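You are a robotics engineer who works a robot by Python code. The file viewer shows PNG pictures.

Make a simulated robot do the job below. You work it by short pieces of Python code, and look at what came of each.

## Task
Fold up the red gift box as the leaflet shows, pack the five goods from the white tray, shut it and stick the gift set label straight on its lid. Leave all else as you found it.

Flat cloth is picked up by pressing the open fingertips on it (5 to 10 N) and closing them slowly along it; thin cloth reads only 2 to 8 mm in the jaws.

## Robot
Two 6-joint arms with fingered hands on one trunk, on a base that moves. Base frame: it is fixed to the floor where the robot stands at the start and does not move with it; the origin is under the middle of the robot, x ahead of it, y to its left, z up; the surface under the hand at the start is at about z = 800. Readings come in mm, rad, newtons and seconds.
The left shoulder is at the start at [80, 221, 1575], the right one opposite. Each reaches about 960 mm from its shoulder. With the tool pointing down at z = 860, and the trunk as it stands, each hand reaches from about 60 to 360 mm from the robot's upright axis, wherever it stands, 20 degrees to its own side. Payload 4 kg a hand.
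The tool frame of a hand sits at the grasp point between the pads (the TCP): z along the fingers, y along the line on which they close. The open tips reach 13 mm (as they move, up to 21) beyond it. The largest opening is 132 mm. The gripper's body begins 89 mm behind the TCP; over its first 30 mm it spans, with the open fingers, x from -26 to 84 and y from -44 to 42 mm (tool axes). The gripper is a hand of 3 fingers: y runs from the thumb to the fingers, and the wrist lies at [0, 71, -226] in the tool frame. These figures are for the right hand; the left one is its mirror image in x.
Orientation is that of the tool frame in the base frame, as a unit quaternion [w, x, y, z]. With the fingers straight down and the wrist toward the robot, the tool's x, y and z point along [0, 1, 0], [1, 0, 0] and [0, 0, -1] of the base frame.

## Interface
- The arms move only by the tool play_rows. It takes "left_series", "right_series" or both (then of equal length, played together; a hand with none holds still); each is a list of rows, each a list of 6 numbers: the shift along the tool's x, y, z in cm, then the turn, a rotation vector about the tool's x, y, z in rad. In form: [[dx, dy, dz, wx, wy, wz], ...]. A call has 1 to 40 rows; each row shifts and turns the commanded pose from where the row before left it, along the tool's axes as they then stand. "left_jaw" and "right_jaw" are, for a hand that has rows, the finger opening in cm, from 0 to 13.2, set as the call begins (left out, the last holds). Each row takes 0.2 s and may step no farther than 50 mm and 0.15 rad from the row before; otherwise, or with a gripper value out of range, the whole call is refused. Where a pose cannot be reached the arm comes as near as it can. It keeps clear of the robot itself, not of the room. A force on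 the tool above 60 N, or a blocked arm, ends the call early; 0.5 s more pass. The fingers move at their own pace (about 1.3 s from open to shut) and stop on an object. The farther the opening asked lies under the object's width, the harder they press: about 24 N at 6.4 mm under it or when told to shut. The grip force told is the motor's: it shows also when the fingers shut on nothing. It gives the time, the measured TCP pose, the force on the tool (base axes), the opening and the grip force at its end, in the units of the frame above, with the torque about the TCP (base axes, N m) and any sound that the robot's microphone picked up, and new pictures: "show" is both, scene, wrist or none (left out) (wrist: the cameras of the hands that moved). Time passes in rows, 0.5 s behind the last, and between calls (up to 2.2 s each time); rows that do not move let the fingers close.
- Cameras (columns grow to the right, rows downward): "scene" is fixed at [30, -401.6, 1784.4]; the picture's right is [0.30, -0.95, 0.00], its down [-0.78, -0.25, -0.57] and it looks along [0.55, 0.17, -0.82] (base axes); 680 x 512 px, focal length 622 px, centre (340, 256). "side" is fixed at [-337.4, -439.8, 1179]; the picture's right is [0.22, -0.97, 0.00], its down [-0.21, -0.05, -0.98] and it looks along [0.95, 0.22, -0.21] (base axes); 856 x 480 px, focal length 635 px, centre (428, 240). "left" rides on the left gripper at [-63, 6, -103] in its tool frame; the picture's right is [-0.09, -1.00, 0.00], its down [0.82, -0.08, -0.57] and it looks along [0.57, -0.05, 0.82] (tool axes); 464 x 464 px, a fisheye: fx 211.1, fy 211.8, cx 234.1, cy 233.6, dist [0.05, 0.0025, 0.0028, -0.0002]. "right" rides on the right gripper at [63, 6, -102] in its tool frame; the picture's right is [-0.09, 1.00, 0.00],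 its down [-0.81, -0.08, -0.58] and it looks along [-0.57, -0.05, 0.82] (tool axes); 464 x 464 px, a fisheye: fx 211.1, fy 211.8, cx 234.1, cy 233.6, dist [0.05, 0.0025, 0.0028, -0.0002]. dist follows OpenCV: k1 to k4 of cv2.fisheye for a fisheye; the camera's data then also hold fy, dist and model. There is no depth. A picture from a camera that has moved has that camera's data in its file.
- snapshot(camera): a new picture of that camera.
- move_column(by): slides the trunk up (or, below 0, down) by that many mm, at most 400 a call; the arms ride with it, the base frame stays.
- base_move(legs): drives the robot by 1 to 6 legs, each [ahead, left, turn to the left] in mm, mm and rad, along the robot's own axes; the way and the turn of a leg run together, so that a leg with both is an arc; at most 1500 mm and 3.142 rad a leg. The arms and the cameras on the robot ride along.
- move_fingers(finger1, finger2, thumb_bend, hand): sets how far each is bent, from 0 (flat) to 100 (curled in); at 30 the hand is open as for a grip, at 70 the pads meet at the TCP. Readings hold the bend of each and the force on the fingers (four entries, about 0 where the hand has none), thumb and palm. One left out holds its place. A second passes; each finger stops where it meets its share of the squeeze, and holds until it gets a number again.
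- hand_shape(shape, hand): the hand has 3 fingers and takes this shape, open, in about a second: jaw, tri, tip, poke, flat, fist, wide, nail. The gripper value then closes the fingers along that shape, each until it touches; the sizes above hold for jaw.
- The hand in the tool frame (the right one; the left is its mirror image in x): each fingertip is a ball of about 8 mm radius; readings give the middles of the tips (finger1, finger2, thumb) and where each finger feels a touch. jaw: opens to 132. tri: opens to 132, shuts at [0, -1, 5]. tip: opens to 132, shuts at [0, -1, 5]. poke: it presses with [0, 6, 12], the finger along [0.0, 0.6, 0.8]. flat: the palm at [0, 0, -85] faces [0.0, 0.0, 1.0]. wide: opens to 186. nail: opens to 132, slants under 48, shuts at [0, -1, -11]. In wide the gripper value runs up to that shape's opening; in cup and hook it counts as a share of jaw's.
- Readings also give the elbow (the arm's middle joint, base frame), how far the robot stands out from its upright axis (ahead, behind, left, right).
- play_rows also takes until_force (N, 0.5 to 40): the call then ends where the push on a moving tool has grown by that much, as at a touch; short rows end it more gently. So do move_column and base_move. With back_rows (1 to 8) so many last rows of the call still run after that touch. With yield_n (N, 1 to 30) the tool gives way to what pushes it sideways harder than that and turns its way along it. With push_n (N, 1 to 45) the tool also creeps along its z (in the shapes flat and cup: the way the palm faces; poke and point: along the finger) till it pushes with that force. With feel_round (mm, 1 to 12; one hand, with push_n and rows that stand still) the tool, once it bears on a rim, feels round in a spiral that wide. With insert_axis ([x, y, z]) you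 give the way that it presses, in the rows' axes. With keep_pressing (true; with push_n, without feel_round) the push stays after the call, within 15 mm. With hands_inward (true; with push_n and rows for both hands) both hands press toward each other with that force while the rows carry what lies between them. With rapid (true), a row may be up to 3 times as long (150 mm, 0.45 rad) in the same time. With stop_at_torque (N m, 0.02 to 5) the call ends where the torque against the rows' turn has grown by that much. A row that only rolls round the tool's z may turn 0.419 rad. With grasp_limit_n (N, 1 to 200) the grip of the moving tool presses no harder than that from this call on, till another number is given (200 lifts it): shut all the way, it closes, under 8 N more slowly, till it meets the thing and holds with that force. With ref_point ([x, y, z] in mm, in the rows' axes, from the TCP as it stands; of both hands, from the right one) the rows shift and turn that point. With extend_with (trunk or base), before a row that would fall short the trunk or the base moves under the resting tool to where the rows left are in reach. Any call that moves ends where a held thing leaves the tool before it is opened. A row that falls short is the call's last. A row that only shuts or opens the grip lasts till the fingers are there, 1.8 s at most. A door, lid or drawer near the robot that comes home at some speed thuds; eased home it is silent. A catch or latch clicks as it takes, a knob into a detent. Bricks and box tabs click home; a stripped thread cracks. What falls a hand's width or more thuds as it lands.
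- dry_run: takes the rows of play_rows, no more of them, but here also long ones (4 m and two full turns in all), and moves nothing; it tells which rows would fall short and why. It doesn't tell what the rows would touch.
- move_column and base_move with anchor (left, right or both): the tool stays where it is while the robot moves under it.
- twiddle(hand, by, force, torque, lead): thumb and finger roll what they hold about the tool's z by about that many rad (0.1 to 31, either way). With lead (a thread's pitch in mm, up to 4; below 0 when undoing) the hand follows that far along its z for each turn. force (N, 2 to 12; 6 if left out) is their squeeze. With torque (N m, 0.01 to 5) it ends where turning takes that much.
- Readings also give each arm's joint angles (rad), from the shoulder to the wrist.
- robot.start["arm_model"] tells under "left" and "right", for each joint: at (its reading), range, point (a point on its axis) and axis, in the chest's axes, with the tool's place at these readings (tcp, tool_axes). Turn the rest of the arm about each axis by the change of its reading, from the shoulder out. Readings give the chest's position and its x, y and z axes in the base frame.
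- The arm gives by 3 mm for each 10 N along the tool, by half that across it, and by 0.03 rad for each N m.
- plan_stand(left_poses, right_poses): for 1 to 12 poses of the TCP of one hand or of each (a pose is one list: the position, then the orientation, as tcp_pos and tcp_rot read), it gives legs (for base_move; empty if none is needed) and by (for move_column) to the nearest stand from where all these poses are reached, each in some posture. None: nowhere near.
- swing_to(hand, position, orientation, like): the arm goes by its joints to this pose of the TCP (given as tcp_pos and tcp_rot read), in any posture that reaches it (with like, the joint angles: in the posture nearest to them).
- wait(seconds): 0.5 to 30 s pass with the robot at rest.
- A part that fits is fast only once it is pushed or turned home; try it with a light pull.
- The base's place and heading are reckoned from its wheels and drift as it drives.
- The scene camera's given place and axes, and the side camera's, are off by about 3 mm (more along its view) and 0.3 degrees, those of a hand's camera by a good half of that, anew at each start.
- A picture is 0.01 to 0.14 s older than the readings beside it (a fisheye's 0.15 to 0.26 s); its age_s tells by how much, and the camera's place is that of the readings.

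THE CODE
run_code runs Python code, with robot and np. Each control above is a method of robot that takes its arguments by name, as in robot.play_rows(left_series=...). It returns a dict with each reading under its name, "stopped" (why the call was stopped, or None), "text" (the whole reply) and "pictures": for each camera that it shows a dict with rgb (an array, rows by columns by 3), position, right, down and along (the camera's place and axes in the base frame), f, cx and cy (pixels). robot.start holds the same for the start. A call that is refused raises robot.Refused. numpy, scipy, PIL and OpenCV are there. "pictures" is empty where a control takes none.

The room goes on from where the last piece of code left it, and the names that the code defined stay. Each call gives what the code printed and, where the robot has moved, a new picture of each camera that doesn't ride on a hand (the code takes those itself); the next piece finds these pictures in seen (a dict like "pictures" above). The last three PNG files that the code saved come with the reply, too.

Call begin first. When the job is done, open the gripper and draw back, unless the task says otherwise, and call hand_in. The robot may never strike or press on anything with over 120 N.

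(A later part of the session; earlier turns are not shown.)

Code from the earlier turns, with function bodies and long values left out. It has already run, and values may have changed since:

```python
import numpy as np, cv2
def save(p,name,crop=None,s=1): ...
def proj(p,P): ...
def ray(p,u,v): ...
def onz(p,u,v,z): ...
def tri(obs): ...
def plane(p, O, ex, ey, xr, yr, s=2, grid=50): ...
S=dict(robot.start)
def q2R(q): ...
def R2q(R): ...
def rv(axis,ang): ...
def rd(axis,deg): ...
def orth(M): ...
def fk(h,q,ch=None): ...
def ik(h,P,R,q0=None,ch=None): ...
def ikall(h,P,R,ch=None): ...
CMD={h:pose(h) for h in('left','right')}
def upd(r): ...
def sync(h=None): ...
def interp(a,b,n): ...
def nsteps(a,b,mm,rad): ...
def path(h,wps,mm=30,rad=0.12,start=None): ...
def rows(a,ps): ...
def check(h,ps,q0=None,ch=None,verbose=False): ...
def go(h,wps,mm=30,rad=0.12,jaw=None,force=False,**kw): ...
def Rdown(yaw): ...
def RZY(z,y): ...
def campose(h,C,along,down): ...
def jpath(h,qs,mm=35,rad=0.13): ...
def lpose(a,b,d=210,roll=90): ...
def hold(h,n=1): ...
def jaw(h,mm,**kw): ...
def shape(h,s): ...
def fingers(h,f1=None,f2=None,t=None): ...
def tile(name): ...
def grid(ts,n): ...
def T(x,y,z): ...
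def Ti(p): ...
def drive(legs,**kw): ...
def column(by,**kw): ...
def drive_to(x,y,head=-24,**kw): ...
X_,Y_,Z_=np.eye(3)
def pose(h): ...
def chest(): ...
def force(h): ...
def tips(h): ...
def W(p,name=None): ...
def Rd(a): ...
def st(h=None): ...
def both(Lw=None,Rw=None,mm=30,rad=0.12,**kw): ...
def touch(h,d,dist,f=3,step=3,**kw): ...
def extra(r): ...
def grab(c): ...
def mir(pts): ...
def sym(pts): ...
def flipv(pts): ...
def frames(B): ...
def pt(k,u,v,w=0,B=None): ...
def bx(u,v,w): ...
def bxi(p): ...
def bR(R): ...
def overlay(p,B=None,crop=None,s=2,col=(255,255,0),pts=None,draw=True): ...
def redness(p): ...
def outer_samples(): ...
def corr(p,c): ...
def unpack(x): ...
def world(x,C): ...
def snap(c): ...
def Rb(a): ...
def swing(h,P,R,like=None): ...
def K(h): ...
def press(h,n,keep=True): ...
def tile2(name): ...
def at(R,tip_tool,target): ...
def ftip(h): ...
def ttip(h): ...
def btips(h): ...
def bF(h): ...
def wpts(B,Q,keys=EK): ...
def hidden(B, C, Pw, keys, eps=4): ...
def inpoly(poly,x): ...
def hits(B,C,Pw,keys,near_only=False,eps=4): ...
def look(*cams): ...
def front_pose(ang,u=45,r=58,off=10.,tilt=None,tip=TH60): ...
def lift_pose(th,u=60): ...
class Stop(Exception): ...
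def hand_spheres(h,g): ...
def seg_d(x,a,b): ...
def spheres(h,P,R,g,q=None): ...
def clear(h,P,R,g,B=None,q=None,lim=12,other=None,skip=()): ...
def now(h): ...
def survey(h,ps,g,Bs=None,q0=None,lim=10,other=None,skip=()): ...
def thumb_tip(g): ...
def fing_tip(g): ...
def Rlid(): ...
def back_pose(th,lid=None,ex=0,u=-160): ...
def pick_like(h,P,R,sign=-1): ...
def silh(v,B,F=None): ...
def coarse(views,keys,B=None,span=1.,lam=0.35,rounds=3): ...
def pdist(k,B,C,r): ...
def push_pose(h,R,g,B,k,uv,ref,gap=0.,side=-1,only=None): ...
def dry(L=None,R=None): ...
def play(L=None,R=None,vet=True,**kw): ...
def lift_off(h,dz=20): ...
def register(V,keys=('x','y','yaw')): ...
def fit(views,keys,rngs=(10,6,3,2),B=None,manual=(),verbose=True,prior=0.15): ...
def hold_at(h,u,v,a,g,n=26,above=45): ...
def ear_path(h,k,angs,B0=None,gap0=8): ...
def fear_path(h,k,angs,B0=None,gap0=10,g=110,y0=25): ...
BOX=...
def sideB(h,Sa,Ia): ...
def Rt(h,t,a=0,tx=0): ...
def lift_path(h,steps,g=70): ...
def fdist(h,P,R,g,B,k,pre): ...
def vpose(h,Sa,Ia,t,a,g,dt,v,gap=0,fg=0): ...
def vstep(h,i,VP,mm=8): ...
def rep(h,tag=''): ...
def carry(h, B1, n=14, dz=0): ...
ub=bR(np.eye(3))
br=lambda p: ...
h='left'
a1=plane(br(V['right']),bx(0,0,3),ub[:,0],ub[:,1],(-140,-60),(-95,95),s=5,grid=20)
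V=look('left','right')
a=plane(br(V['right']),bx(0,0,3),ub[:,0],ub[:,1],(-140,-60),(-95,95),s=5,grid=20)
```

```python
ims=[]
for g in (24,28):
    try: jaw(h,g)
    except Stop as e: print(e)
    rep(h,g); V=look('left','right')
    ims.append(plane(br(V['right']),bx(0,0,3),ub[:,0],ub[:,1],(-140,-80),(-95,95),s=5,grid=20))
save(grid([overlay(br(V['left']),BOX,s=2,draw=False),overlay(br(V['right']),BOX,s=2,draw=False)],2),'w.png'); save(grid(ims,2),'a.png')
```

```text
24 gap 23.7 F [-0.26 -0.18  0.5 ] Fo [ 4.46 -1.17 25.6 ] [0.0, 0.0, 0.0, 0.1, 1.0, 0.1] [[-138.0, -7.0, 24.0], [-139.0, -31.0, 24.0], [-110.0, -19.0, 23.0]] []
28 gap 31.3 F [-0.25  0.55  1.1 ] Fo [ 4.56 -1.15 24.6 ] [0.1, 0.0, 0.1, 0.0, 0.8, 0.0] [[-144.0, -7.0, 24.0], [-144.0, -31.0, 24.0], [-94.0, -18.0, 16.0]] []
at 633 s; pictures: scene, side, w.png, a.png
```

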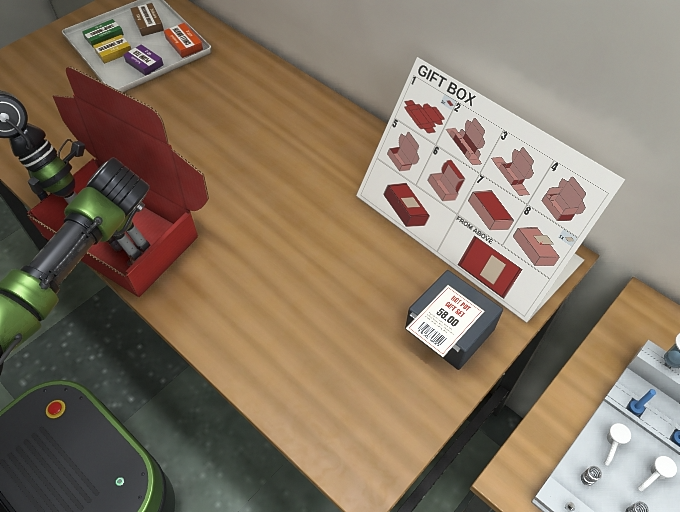

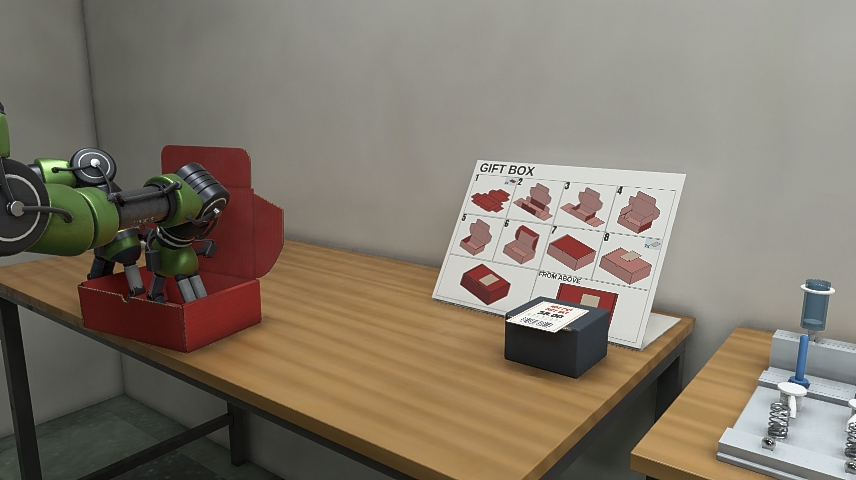

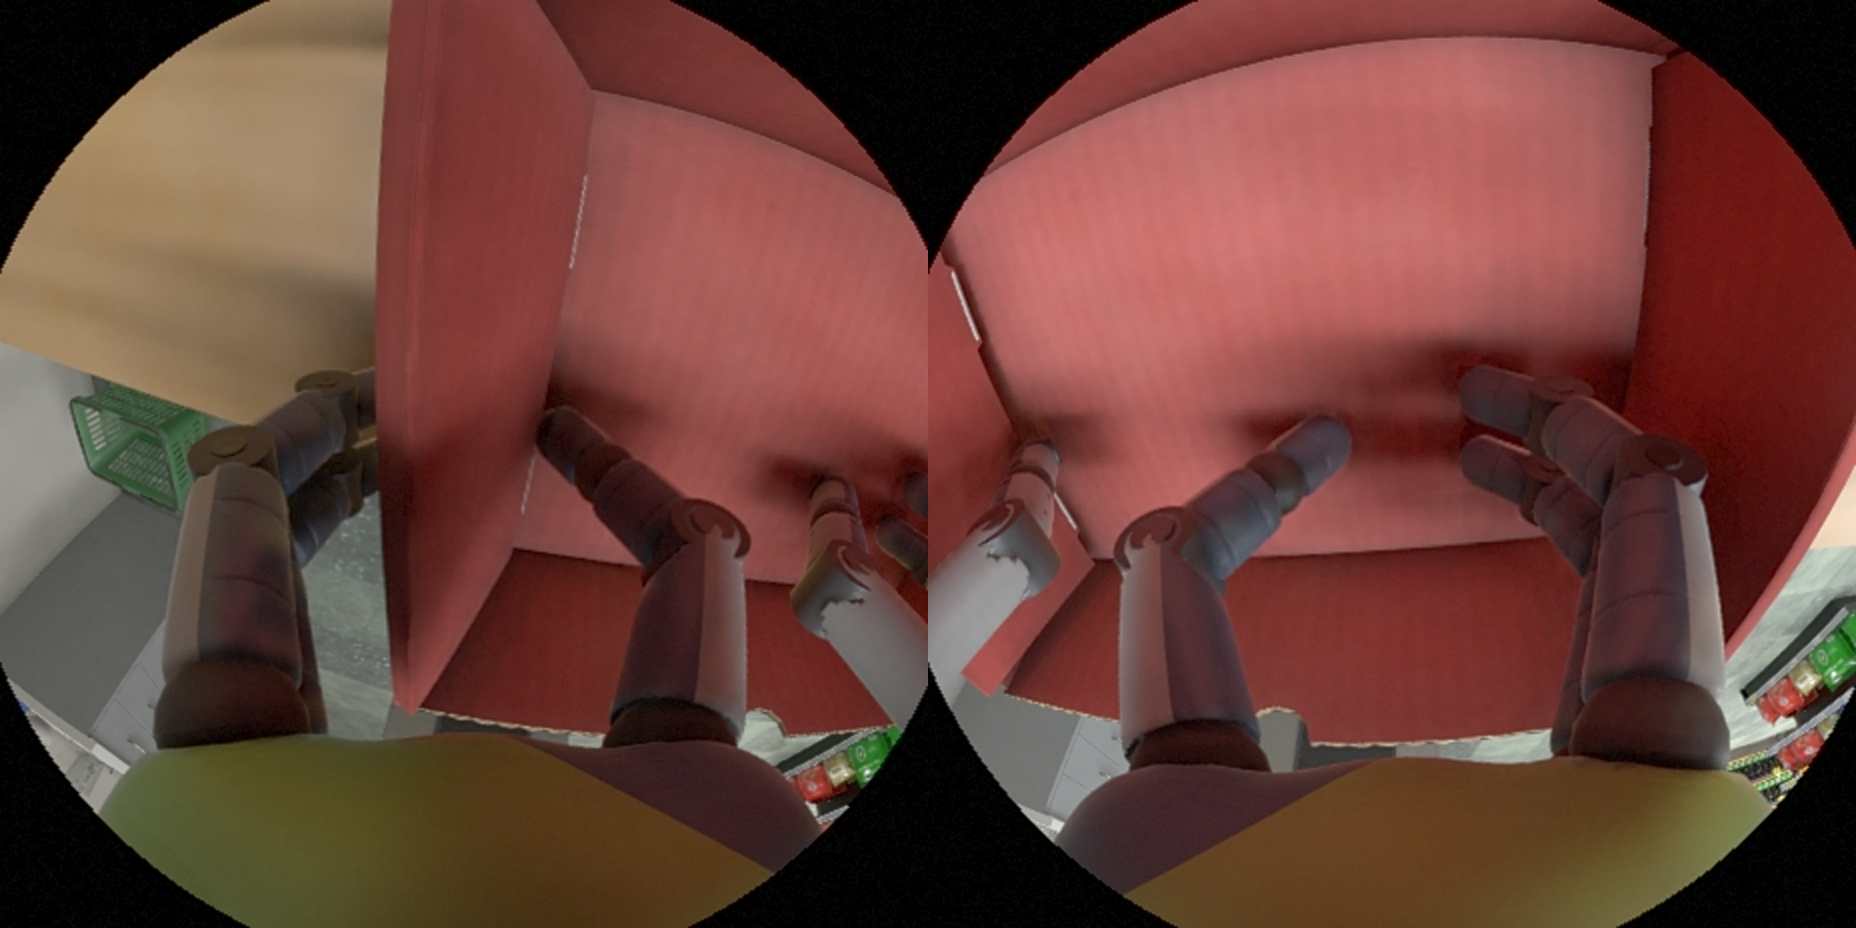

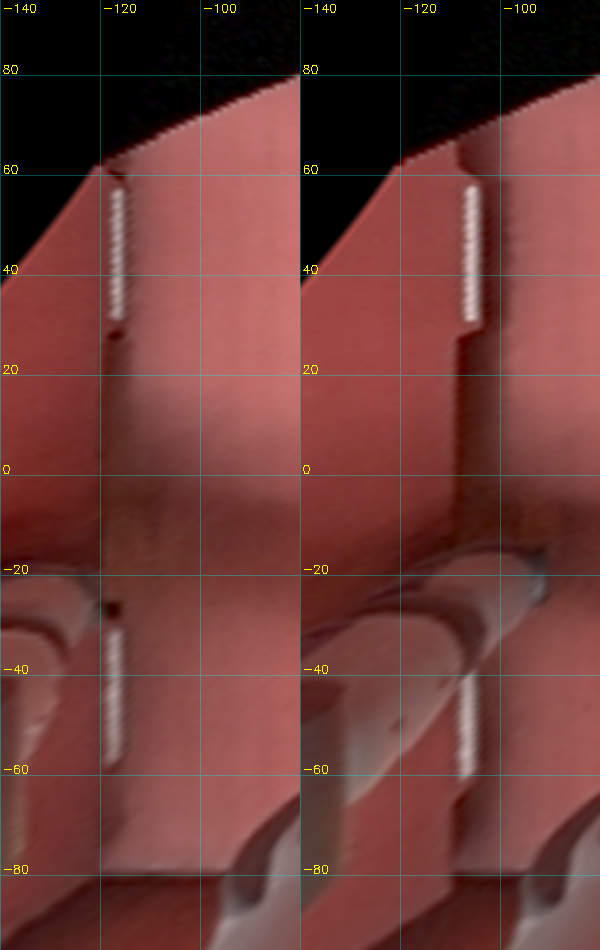

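```python
sync('left')
go(h,[(bx(-117,-18,40),Rt(h,0))],mm=4,jaw=50); rep(h,'50')
go(h,[(bx(-112,-18,65),Rt(h,0))],mm=6,jaw=85); rep(h,'85')
go(h,[(bx(-125,-18,115),Rt(h,0))],mm=10); rep(h,'up')
V=look()
B2=coarse(V.values(),['SL','IL'],sideB('left',82,130))
B2=fit(V.values(),['SL','IL'],B=B2)
save(grid([overlay(br(V['left']),B2,s=2),overlay(br(V['right']),B2,s=2)],2),'w.png')
save(overlay(br(V['side']),B2,crop=(60,250,200,360),s=8,draw=False),'o.png')
```

```text
50 gap 50.9 F [1.16 0.31 0.  ] Fo [ 3.74 -1.57 25.2 ] [0.1, 0.0, 0.0, 0.0, 0.6, 0.0] [[-151.0, -6.0, 28.0], [-151.0, -30.0, 28.0], [-83.0, -18.0, 29.0]] []
85 gap 85.6 F [ 0.05 -0.19  1.3 ] Fo [ 3.85 -1.96 26.  ] [0.0, 0.1, 0.0, 0.0, 0.0, 0.0] [[-164.0, -5.0, 52.0], [-164.0, -29.0, 52.0], [-62.0, -16.0, 52.0]] []
up gap 85.6 F [-0.25  0.14  0.4 ] Fo [ 4.47 -1.58 25.4 ] [0.0, 0.0, 0.0, 0.0, 0.0, 0.1] [[-176.0, -5.0, 103.0], [-175.0, -30.0, 103.0], [-73.0, -17.0, 104.0]] []
coarse {'SL': 84.0, 'IL': 100.0}
fit {'SL': (84.0, 0.2), 'IL': (99.4, 0.7)} n [230, 223, 37, 38]
at 637 s; pictures: scene, side, w.png, o.png
```

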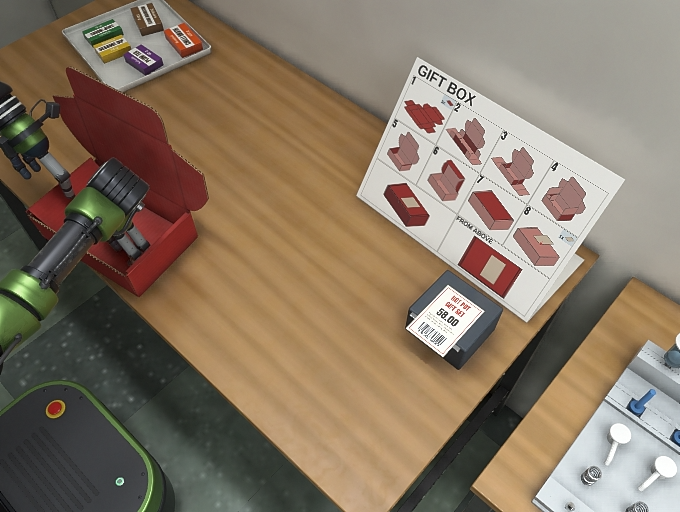

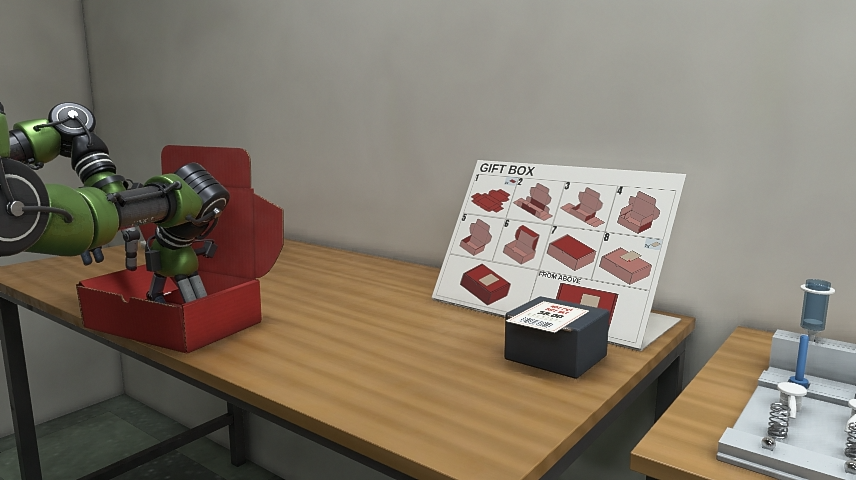

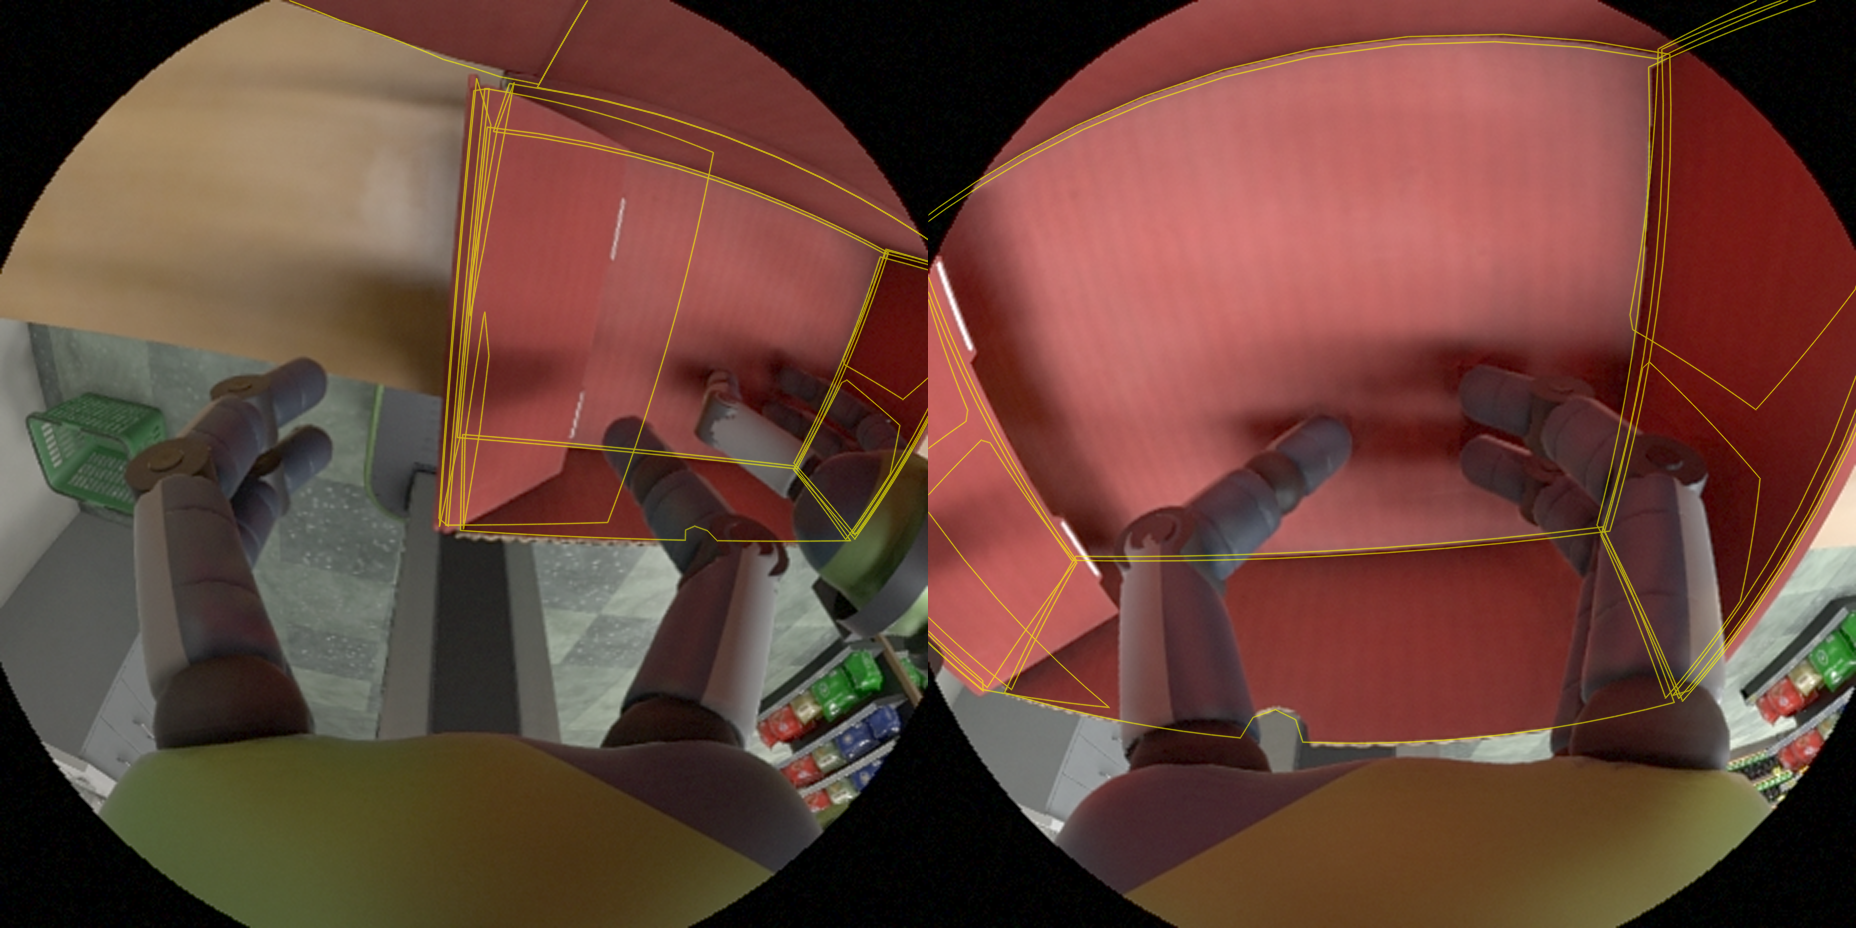

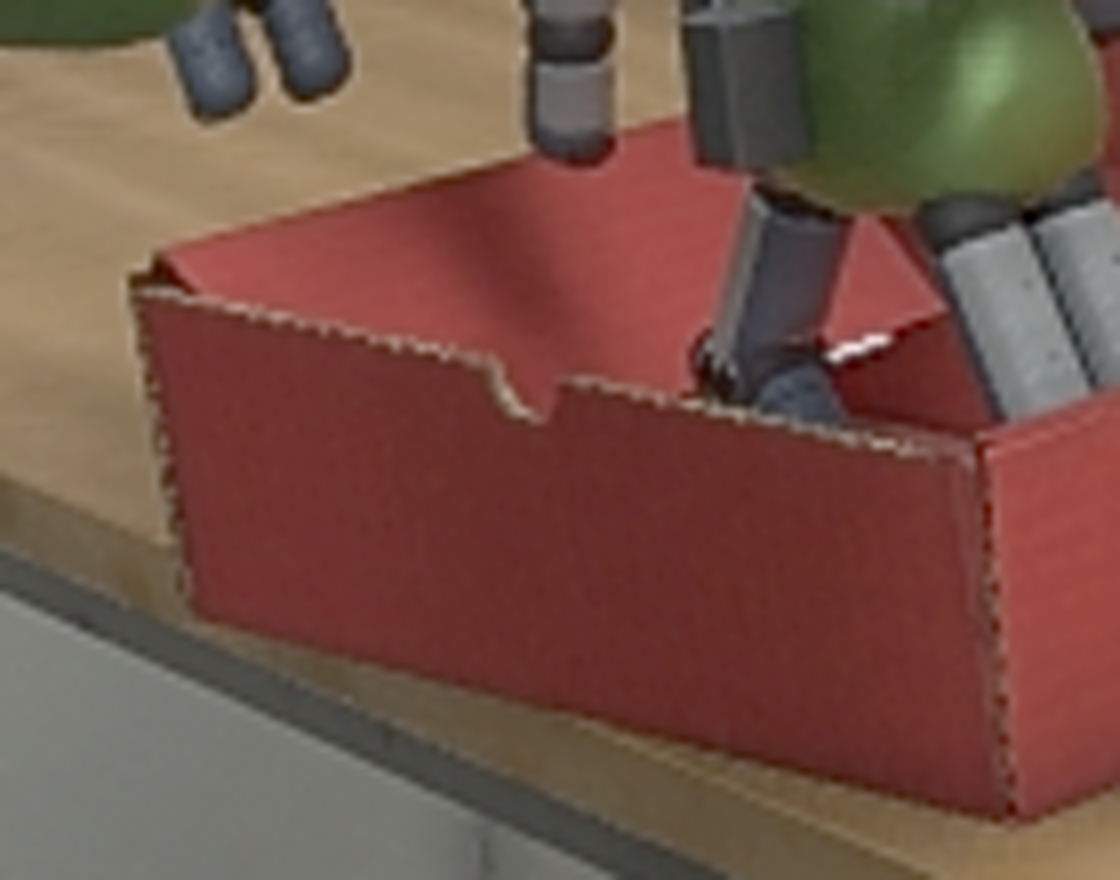

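```python
for a_,b_ in [((311.5,99),(5,131)),((306.5,129),(21,174)),((291,196.5),(67,260.5)),((285.5,218.5),(85.5,288))]:
    r=tri([(V['left'],*a_),(V['right'],*b_)]); print(bxi(r[0]) if isinstance(r,tuple) else bxi(r), r[1] if isinstance(r,tuple) else '')
BOX.update(SL=84,IL=140)
RL=Rt('left',-12); PL=at(RL,thumb_tip(110),bx(-124,-10,91))
RR=Rt('right',35); PR=at(RR,thumb_tip(30),bx(-109,-45,46))
qL=ik('left',*PL)[0]; Bf=sideB('left',90,178)
survey('left',[PL],110,[Bf])
survey('right',[at(RR,thumb_tip(30),bx(-50,-45,100)),at(RR,thumb_tip(30),bx(-78,-45,54)),PR],30,[BOX,BOX,Bf],other=spheres('left',*PL,110,qL))
d=dry(L=path('left',[PL],20),R=path('right',[(bx(40,-25,60),None),PR],20)); print([v for k,v in d.items() if 'short' in k])
```

```text
[-68.39  56.45  33.8 ] [array([ 0.1, -0.3]), array([0.1, 0.4])]
[-68.05  31.15  34.35] [array([ 0.1, -0.4]), array([0.2, 0.6])]
[-68.93 -31.71  34.09] [array([-0.1, -1.1]), array([0.5, 1.5])]
[-68.7  -57.1   34.25] [array([ 0., -0.]), array([-0. ,  0.1])]
0 [-186.  -10.  108.] e0 m0.21 [-0.  -0.1  2.  -2.7  1.8 -1.3] {'t2-SL': 6.0, 't2-TL': 4.5, 't2-IL': 6.4}
0 [-28. -45.  89.] e0 m0.46 [-0.2 -0.   1.6  1.3 -1.5  1.6] {}
1 [-56. -45.  43.] e0 m0.57 [-0.3 -0.   1.4  1.3 -1.4  1.5] {'t2-IL': 6.8}
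2 [-87. -45.  35.] e0 m0.66 [-0.3  0.   1.4  1.3 -1.4  1.4] {'fa2-base': 6.7, 'fa3-base': 7.1, 'fb2-base': 6.7, 'fb3-base': 7.1, 't2-FL': 2.3, 't2-SL': 6.7, 't2-TL': 2.6, 't2-IL': -0.4, 'fa2-table': 9.7, 'fb2-table': 9.7, 't1-other': 3.7, 't2-other': 4.7}
[]
at 637 s; pictures: scene, side
```

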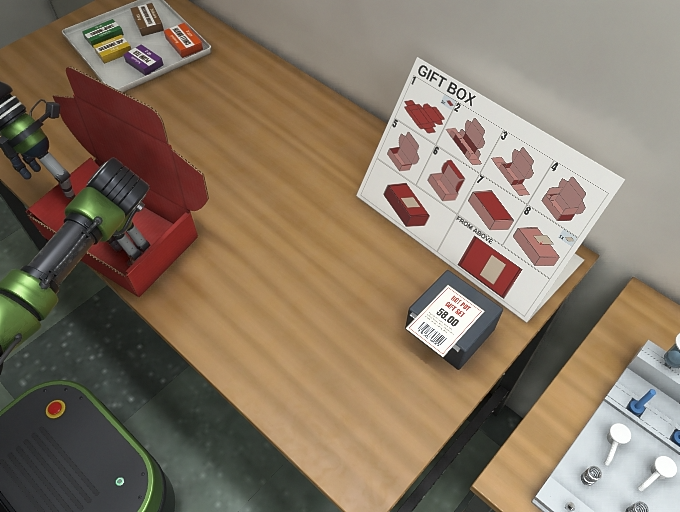

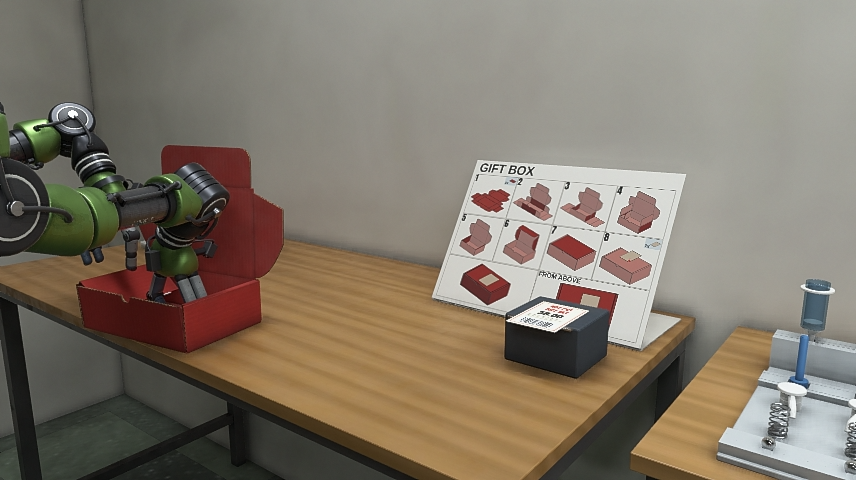

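```python
_hs=hand_spheres if 'hs0' not in globals() else hs0
hs0=_hs
def hand_spheres(h,g):
    if np.ndim(g)==0: return hs0(h,g)
    a=hs0(h,g[0]); b=hs0(h,g[1]); return [y if x[0][0]=='t' else x for x,y in zip(a,b)]
BOX.update(SL=84,IL=134)
RL=Rt('left',-12)
go('left',[at(RL,thumb_tip(110),bx(-130,-8,112)),at(RL,thumb_tip(110),bx(-130,-8,97))],jaw=110,mm=15)
play(L=hold('left',2)); rep('left','above')
touch('left',-Z_,12,3,step=2); rep('left','touch')
P,R=CMD['left']
go('left',[(P+ub@[6,0,-2.5],R)],mm=1.5); rep('left','in')
V=look('left','right')
save(grid([overlay(br(V['left']),BOX,s=2,draw=False),overlay(br(V['right']),BOX,s=2,draw=False)],2),'w.png')
# right-hand hook path
G=(36,132); RR=Rt('right',35)
HS=[(89,131,270),(89,115,270),(89,100,270),(89,85,270),(89,72,270)]
HB=[sideB('left',a,b) for a,b,c in HS]
HP=[push_pose('right',RR,G,B,'IL',(-c,-48),fing_tip(36),3 if i==0 else 0,side=1,only=('fa','fb')) for i,(B,(a,b,c)) in enumerate(zip(HB,HS))]
HP=[at(RR,fing_tip(36),bx(-35,-48,70)),at(RR,fing_tip(36),bx(-42,-48,17))]+HP
survey('right',HP,[G]*7,[HB[0]]*2+HB,other=now('left'))
print([bxi(P+R@fing_tip(36)).round(0) for P,R in HP])
```

```text
above gap 108.7 F [-0.46 -0.23  1.9 ] Fo [ 2.97 -0.64 26.  ] [0.0, 0.0, 0.0, 0.1, 1.2, 0.1] [[-255.0, 4.0, 114.0], [-255.0, -19.0, 114.0], [-130.0, -8.0, 91.0]] []
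  >> stopped in row 3 (left hand): the force on the tool changed by as much as was asked; the commanded pose now lies on the row's line, as far along as the tool got []
touch gap 111.9 F [0.43 0.32 2.2 ] Fo [ 4.02 -1.08 25.7 ] [0.0, 0.1, 0.0, 0.0, 2.0, 0.0] [[-255.0, 4.0, 114.0], [-255.0, -19.0, 114.0], [-130.0, -8.0, 90.0]] []
in gap 109.8 F [-1.17  0.1   7.6 ] Fo [ 3.39  0.09 25.3 ] [0.1, 0.1, 0.1, 0.0, 7.4, 0.0] [[-248.0, 4.0, 112.0], [-248.0, -20.0, 112.0], [-124.0, -8.0, 89.0]] []
0 [-53. -48.  89.] e0 m0.53 [-0.3 -0.   1.6  1.3 -1.5  1.6] {'t2-other': 5.4}
1 [-60. -48.  36.] e0 m0.59 [-0.3 -0.   1.4  1.3 -1.4  1.4] {'fa2-base': 6.1, 'fa3-base': 6.0, 'fb2-base': 6.1, 'fb3-base': 6.0, 't2-FL': -5.7, 't2-SL': -7.4, 't2-TL': -7.5, 't2-IL': -6.8, 'fa2-table': 9.1, 'fa3-table': 9.0, 'fb2-table': 9.1, 'fb3-table': 9.0}
2 [-158.  -48.  -23.] e0 m0.84 [-0.5  0.1  1.1  1.5 -1.1  1.3] {'fa1-base': -9.6, 'fa2-base': 8.0, 'fb1-base': -9.6, 'fb2-base': 8.0, 'fb1-F': 7.7, 'body-F': 0.7, 'wrist-F': 0.6, 'clip-F': -11.8, 't1-FL': 0.0, 'body-FL': -16.3, 't1-SL': -5.4, 'body-SL': -10.8, 't1-TL': 2.5, 'body-TL': -15.3, 'fa1-IL': 3.0, 'fb1-IL': 3.0, 't1-IL': 7.1, 'body-IL': -23.8, 'cam-IL': -14.0, 'clip-IL': -7.2, 'fa1-table': -31.0, 'fa2-table': -49.8, 'fa3-table': -49.9, 'fb1-table': -31.0, 'fb2-table': -36.6, 'fb3-table': -6.7, 't2-table': 9.7, 'body-other': -7.4, 'cam-other': 7.8}
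3 [-121.  -48.  -15.] e0 m0.77 [-0.4  0.1  1.2  1.4 -1.2  1.3] {'fa1-base': -12.0, 'fa2-base': -0.3, 'fb1-base': -12.0, 'fb2-base': -0.3, 'fb1-F': 7.5, 'body-F': 4.0, 'wrist-F': 7.3, 'clip-F': -11.2, 't1-FL': -12.0, 't1-SL': -8.2, 't2-SL': 6.4, 't1-TL': 0.6, 'fa1-IL': -0.0, 'fb1-IL': -0.0, 't1-IL': -10.9, 'body-IL': -10.8, 'cam-IL': -1.2, 'clip-IL': 6.6, 'fa1-table': -22.7, 'fa2-table': -41.5, 'fa3-table': -41.6, 'fb1-table': -22.7, 'fb2-table': -41.5, 'fb3-table': -41.6}
4 [-80. -48.  75.] e0 m0.61 [-0.3 -0.   1.5  1.3 -1.4  1.6] {'fa2-IL': 0.0, 'fa3-IL': 1.0, 'fb2-IL': 0.0, 'fb3-IL': 1.0, 't1-other': 4.3, 't2-other': 3.2}
5 [-77. -48.  97.] e0 m0.58 [-0.3 -0.   1.6  1.3 -1.4  1.6] {'fa2-IL': 0.0, 'fa3-IL': 0.3, 'fb2-IL': 0.0, 'fb3-IL': 0.3, 't2-other': 3.8}
6 [-78. -48. 113.] e0 m0.58 [-0.3 -0.   1.7  1.3 -1.4  1.7] {'fa2-IL': 2.0, 'fa3-IL': -0.0, 'fb2-IL': 2.0, 'fb3-IL': -0.0, 't2-other': 4.1}
[array([-35., -48.,  70.]), array([-42., -48.,  17.]), array([-140.,  -48.,  -42.]), array([-103.,  -48.,  -34.]), array([-61., -48.,  56.]), array([-58., -48.,  78.]), array([-60., -48.,  94.])]
at 642 s; pictures: scene, side, w.png
```

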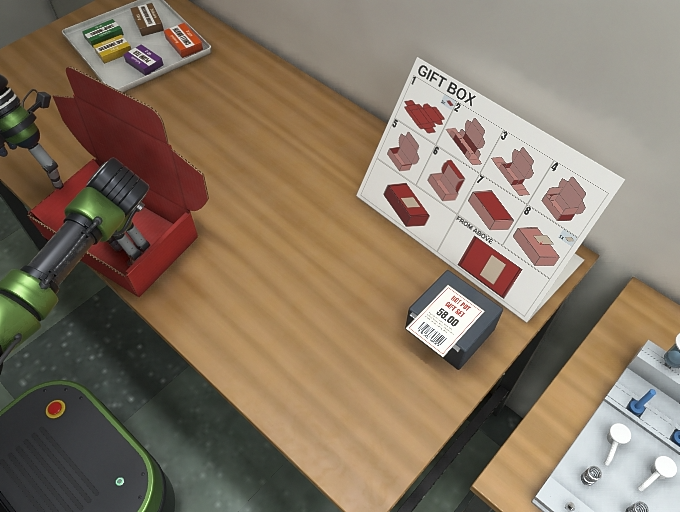

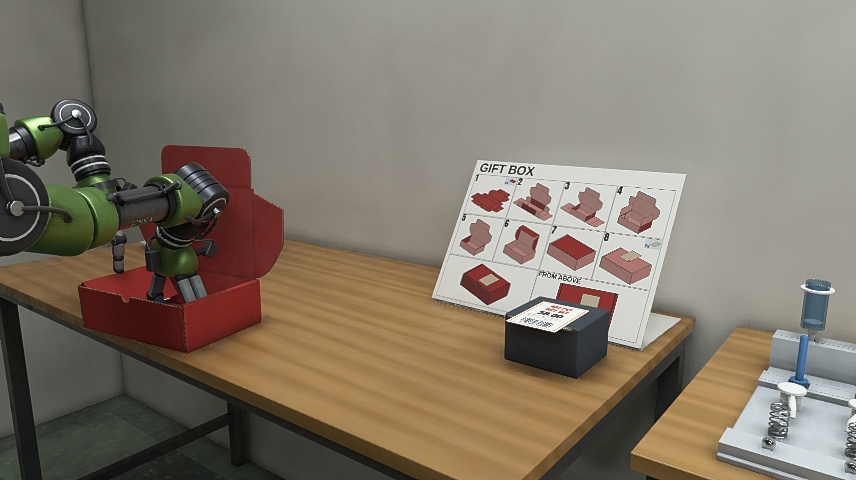

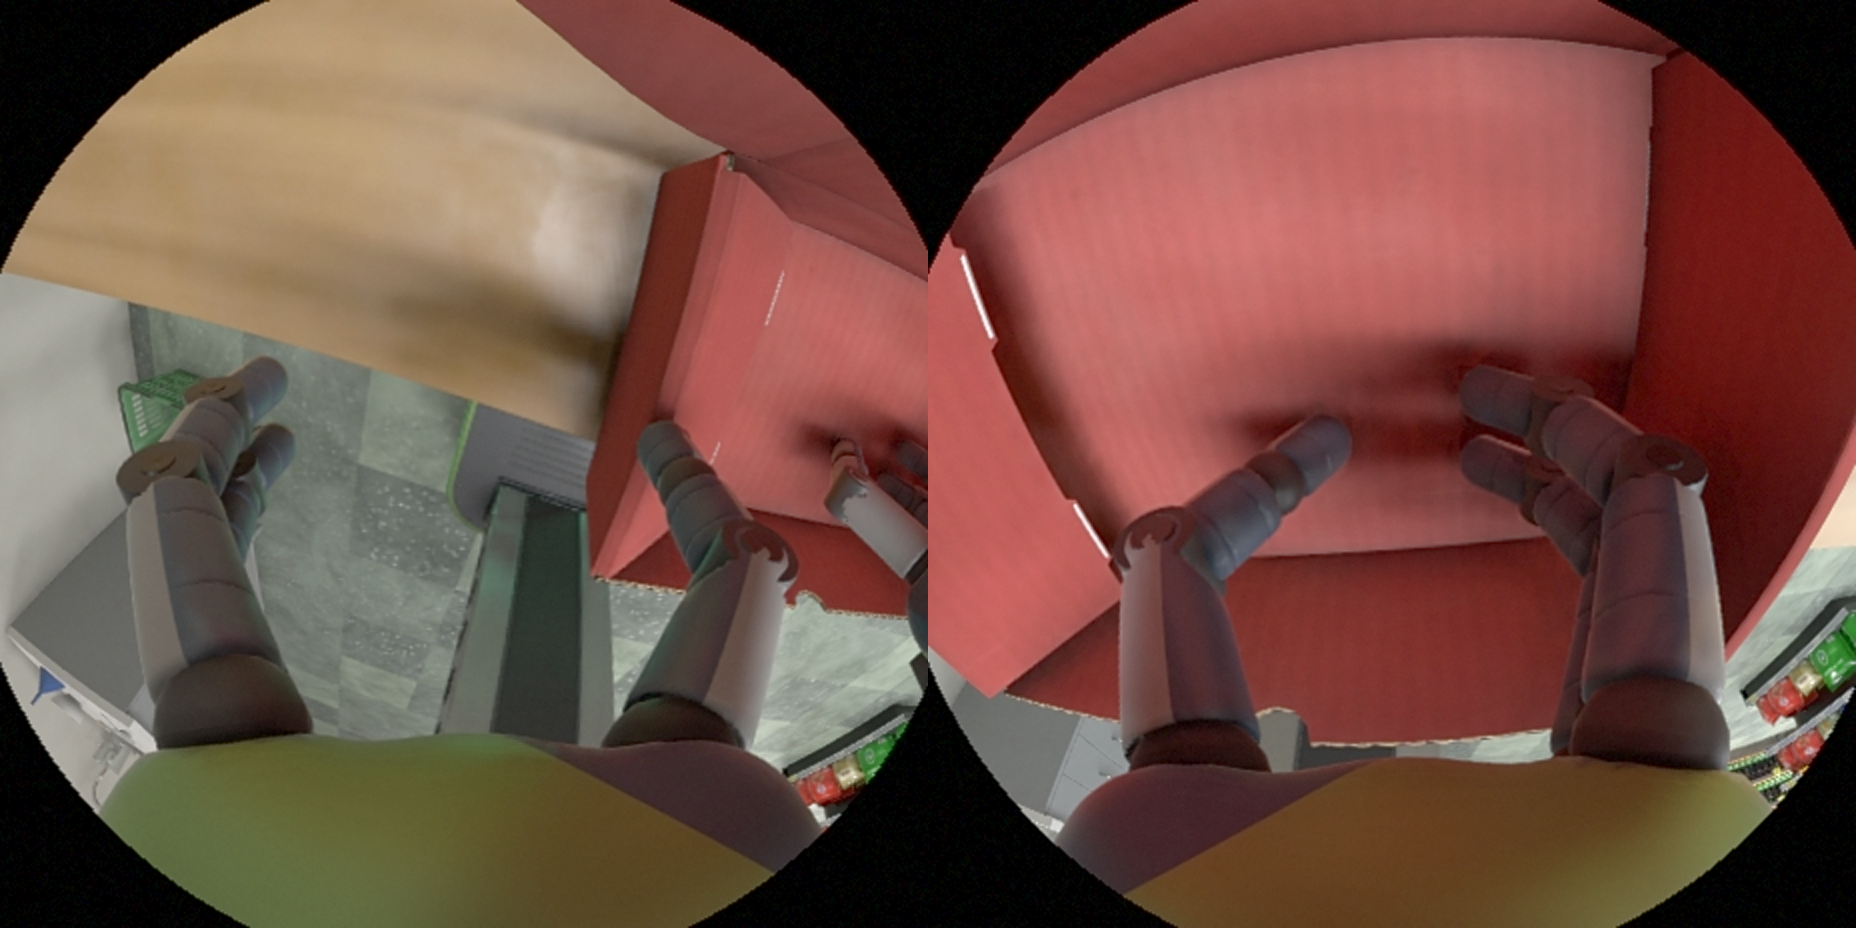

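```python
P,R=CMD['left']; go('left',[(P+[0,0,1.5],R)],mm=1.5); rep('left','ease')
lift_off('right',25)
go('right',[(bx(30,-45,95),Rt('right',10)),(bx(5,-48,105),Rt('right',38))],mm=20,jaw=70)
play(R=hold('right',2)); sync('right')
fingers('right',59,59,8); print(S['right_fingertips'],S['right_bend']); rep('right')
V=look()
for a_,b_ in []: pass
save(grid([overlay(br(V['left']),BOX,s=2,draw=False),overlay(br(V['right']),BOX,s=2,draw=False)],2),'w.png')
```

```text
ease gap 111.9 F [-0.57  1.71  3.9 ] Fo [ 4.08 -0.14 26.4 ] [0.1, 0.0, 0.1, 0.0, 3.7, 0.0] [[-248.0, 4.0, 111.0], [-248.0, -19.0, 112.0], [-125.0, -7.0, 88.0]] []
[[11.4, 25.1, 5.2], [-12.2, 26.7, 4.5], [0.1, -92.0, -4.1]] [59.0, 59.0, 21.0]
 gap 103.9 F [ 0.16 -0.58 -0.6 ] Fo [-0.75 -0.31  4.3 ] [0.0, 0.0, 0.1, 0.0, 0.0, 0.0] [[22.0, -37.0, 86.0], [24.0, -61.0, 85.0], [-64.0, -49.0, 165.0]] []
at 649 s; pictures: scene, side, w.png
```

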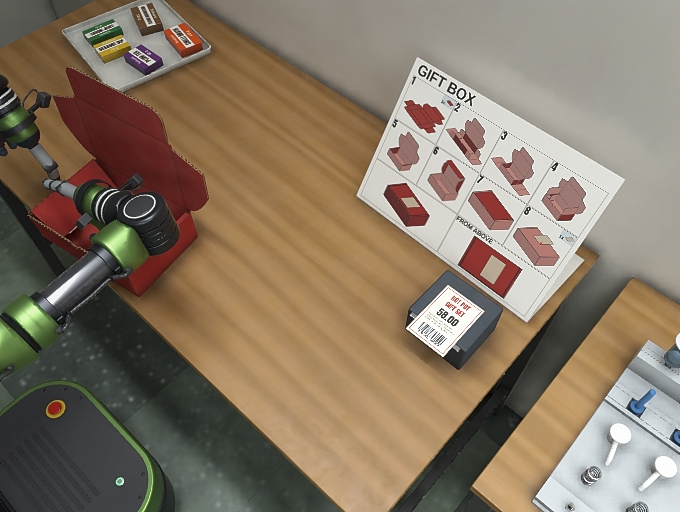

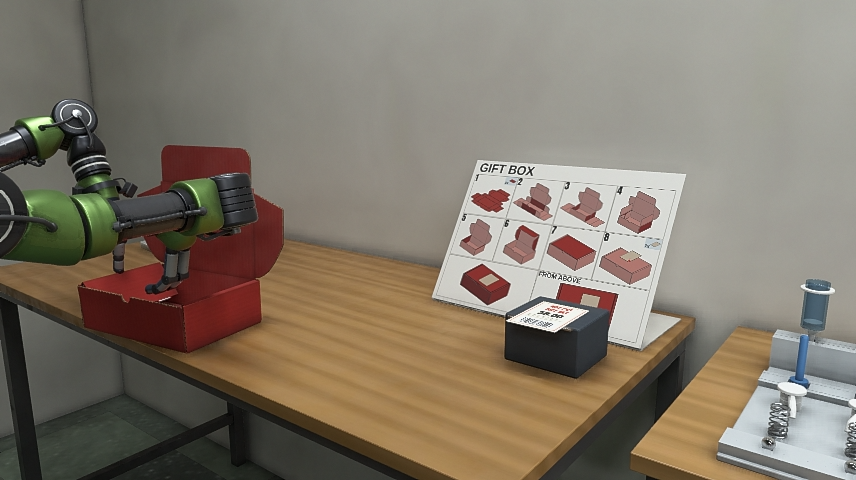

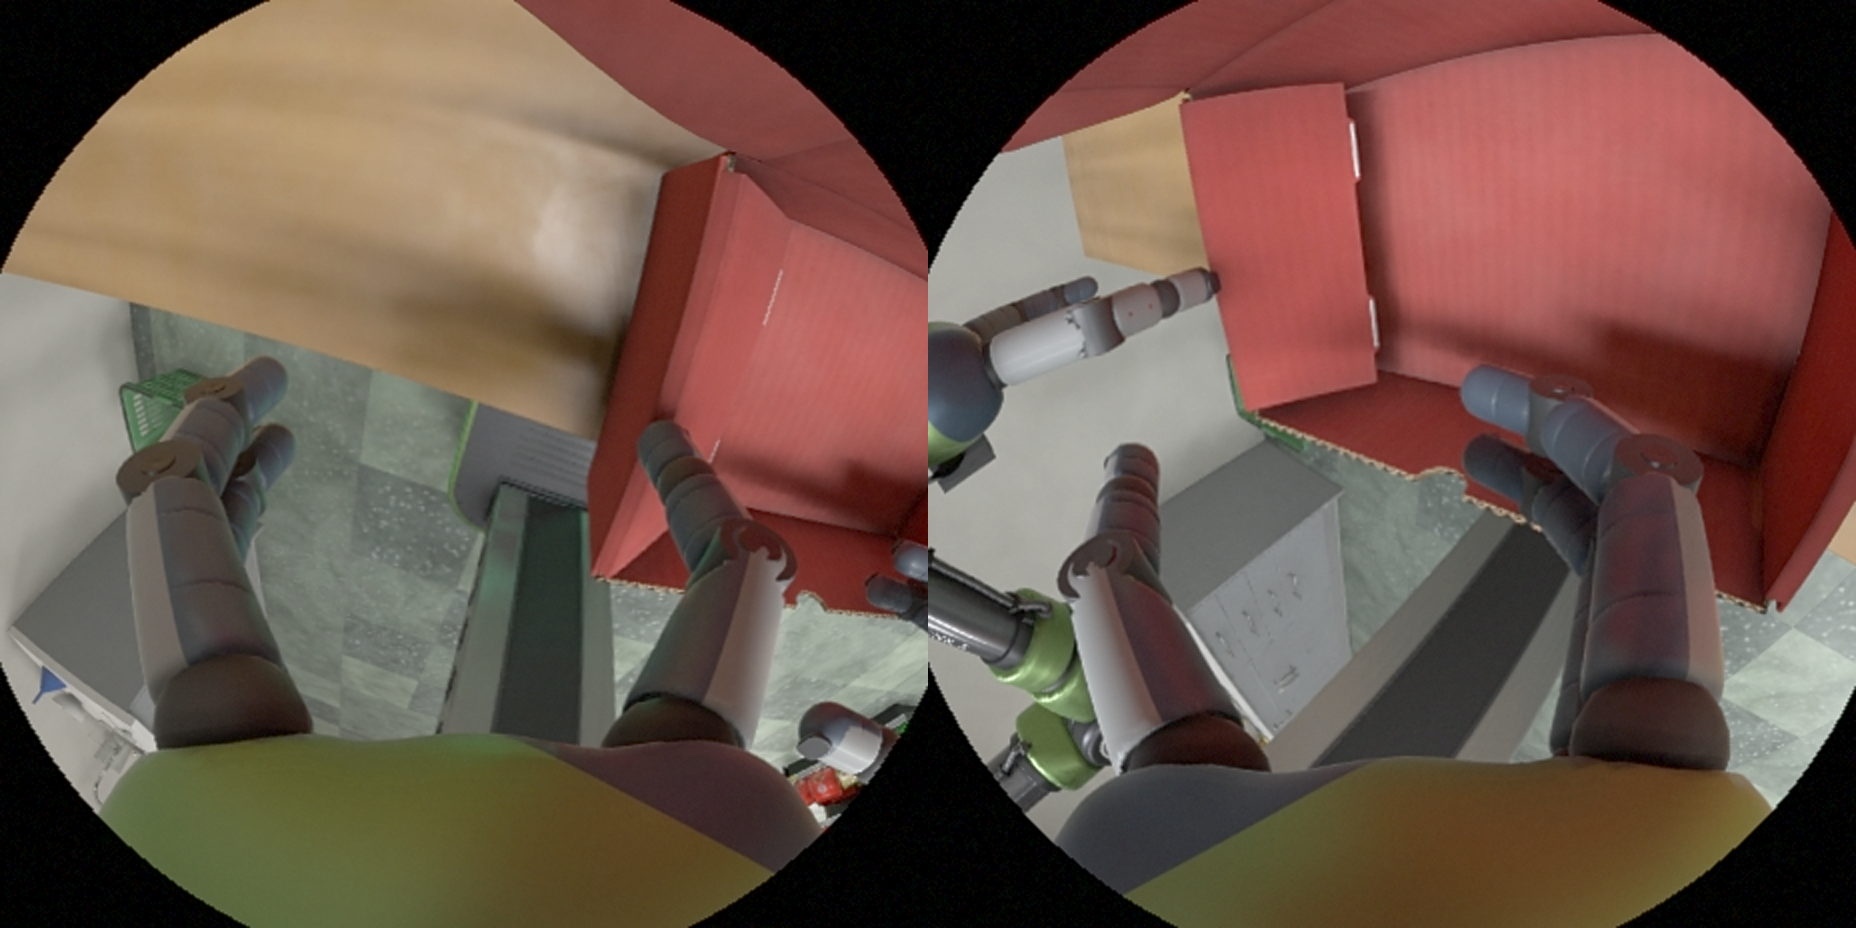

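```python
fingers('right',t=5); print(S['right_fingertips'],S['right_bend'])
def tri2(V,a_,b_,c1='left',c2='right'):
    r=tri([(V[c1],a_[0]/2,a_[1]/2),(V[c2],(b_[0]-928)/2,b_[1]/2)]); return bxi(r[0]).round(1),np.round(r[1],1).tolist()
print(tri2(V,(781,271),(1352,122)),tri2(V,(764,325),(1358,177)),tri2(V,(718,441),(1372,299)))
print(tri2(V,(738,171),(1181,100)))
```

```text
[[11.4, 25.1, 5.2], [-12.2, 26.7, 4.5], [0.1, -100.0, -11.3]] [59.0, 59.0, 14.0]
(array([-70.1,  55.2,  21.9]), [[0.3, -0.5], [0.0, 0.6]]) (array([-70.2,  29.4,  22. ]), [[0.1, -0.3], [-0.0, 0.3]]) (array([-70.9, -31.8,  21.8]), [[0.5, -1.4], [-0.3, 1.4]])
(array([-121.3,   80.2,   76.2]), [[0.4, -0.7], [0.1, 0.5]])
at 650 s; pictures: scene, side
```

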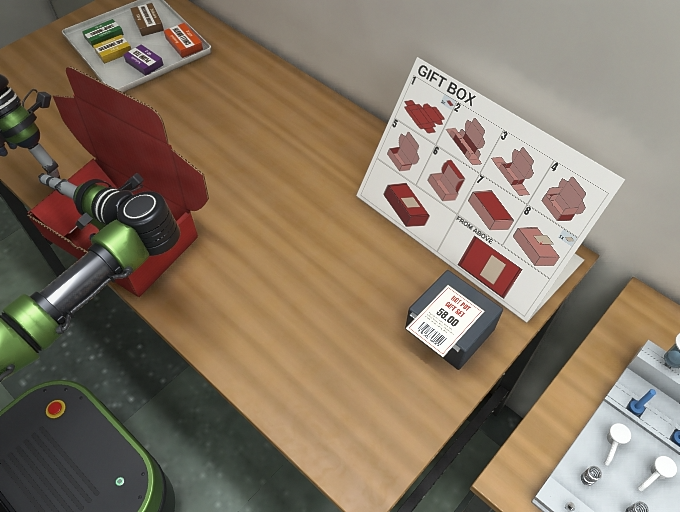

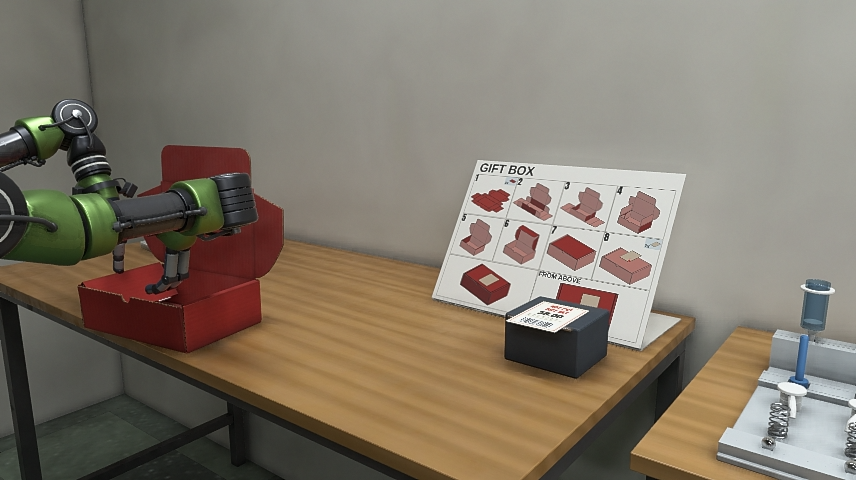

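```python
RR=Rt('right',35); ft=np.array([0,26,5.]); G=(36,186)
hp=lambda u,w,v=-45: at(RR,ft,bx(u,v,w))
pp=[hp(-25,60),hp(-45,20),hp(-45,13),hp(-81,12.5),hp(-70,25),hp(-61,43),hp(-56,62),hp(-55,82),hp(-57,99)]
survey('right',pp,[G]*9,[sideB('left',89,i) for i in (140,140,140,140,125,110,95,80,65)],other=now('left'),lim=6)
go('right',pp[:2],mm=15); play(R=hold('right',1)); rep('right','down')
go('right',pp[2:3],mm=3); rep('right','low')
go('right',pp[3:4],mm=6); rep('right','under')
V=look('left','right')
save(grid([overlay(br(V['left']),BOX,s=2,draw=False),overlay(br(V['right']),BOX,s=2,draw=False)],2),'w.png')
```

```text
0 [-43. -45.  79.] e0 m0.51 [-0.2 -0.   1.6  1.3 -1.5  1.6] {'t2-other': 5.0}
1 [-63. -45.  39.] e0 m0.59 [-0.3 -0.   1.4  1.3 -1.4  1.4] {}
2 [-63. -45.  32.] e0 m0.60 [-0.3 -0.   1.4  1.3 -1.4  1.4] {'fa2-base': 2.1, 'fa3-base': 2.0, 'fb2-base': 2.1, 'fb3-base': 2.0, 'fa2-table': 5.1, 'fa3-table': 5.0, 'fb2-table': 5.1, 'fb3-table': 5.0}
3 [-99. -45.  32.] e0 m0.69 [-0.4  0.   1.4  1.3 -1.3  1.4] {'fa2-base': 1.6, 'fa3-base': 1.5, 'fb2-base': 1.6, 'fb3-base': 1.5, 'fa2-IL': 1.2, 'fa3-IL': 0.6, 'fb2-IL': 1.2, 'fb3-IL': 0.6, 'fa2-table': 4.6, 'fa3-table': 4.5, 'fb2-table': 4.6, 'fb3-table': 4.5, 't1-other': 3.7, 't2-other': 4.7}
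4 [-88. -45.  44.] e0 m0.66 [-0.3 -0.   1.4  1.3 -1.4  1.5] {'fa2-IL': 2.1, 'fa3-IL': 3.1, 'fb2-IL': 2.1, 'fb3-IL': 3.1, 't1-other': 3.4, 't2-other': 4.4}
5 [-79. -45.  62.] e0 m0.62 [-0.3 -0.   1.5  1.3 -1.4  1.5] {'fa2-IL': 2.0, 'fa3-IL': 2.7, 'fb2-IL': 2.0, 'fb3-IL': 2.7, 't1-other': 3.2, 't2-other': 2.8}
6 [-74. -45.  81.] e0 m0.59 [-0.3 -0.   1.6  1.3 -1.4  1.6] {'fa2-IL': 3.1, 'fa3-IL': 3.0, 'fb2-IL': 3.1, 'fb3-IL': 3.0, 't2-other': 3.3}
7 [-73. -45. 101.] e0 m0.57 [-0.3 -0.   1.6  1.3 -1.4  1.6] {'fa2-IL': 4.4, 'fa3-IL': 3.0, 'fb2-IL': 4.4, 'fb3-IL': 3.0, 't2-other': 4.4}
8 [-75. -45. 118.] e0 m0.57 [-0.3 -0.   1.7  1.3 -1.4  1.7] {'fa3-IL': 4.3, 'fb3-IL': 4.3, 't2-other': -1.7}
down gap 112.5 F [-0.81  0.3  -0.1 ] Fo [-0.75  0.11  3.9 ] [0.0, 0.1, 0.0, 0.1, 0.1, 0.0] [[-46.0, -32.0, 20.0], [-44.0, -56.0, 19.0], [-139.0, -43.0, 105.0]] []
low gap 112.5 F [-0.18 -0.88  0.4 ] Fo [-0.89 -0.55  4.7 ] [0.1, 0.0, 0.0, 0.1, 0.0, 0.1] [[-47.0, -32.0, 12.0], [-45.0, -56.0, 12.0], [-140.0, -44.0, 98.0]] []
under gap 112.5 F [ 0.92 -1.1  -0.2 ] Fo [ 0.35 -0.53  6.2 ] [0.0, 0.1, 0.0, 0.0, 0.0, 0.0] [[-83.0, -33.0, 12.0], [-81.0, -56.0, 12.0], [-176.0, -44.0, 98.0]] []
at 655 s; pictures: scene, side, w.png
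```

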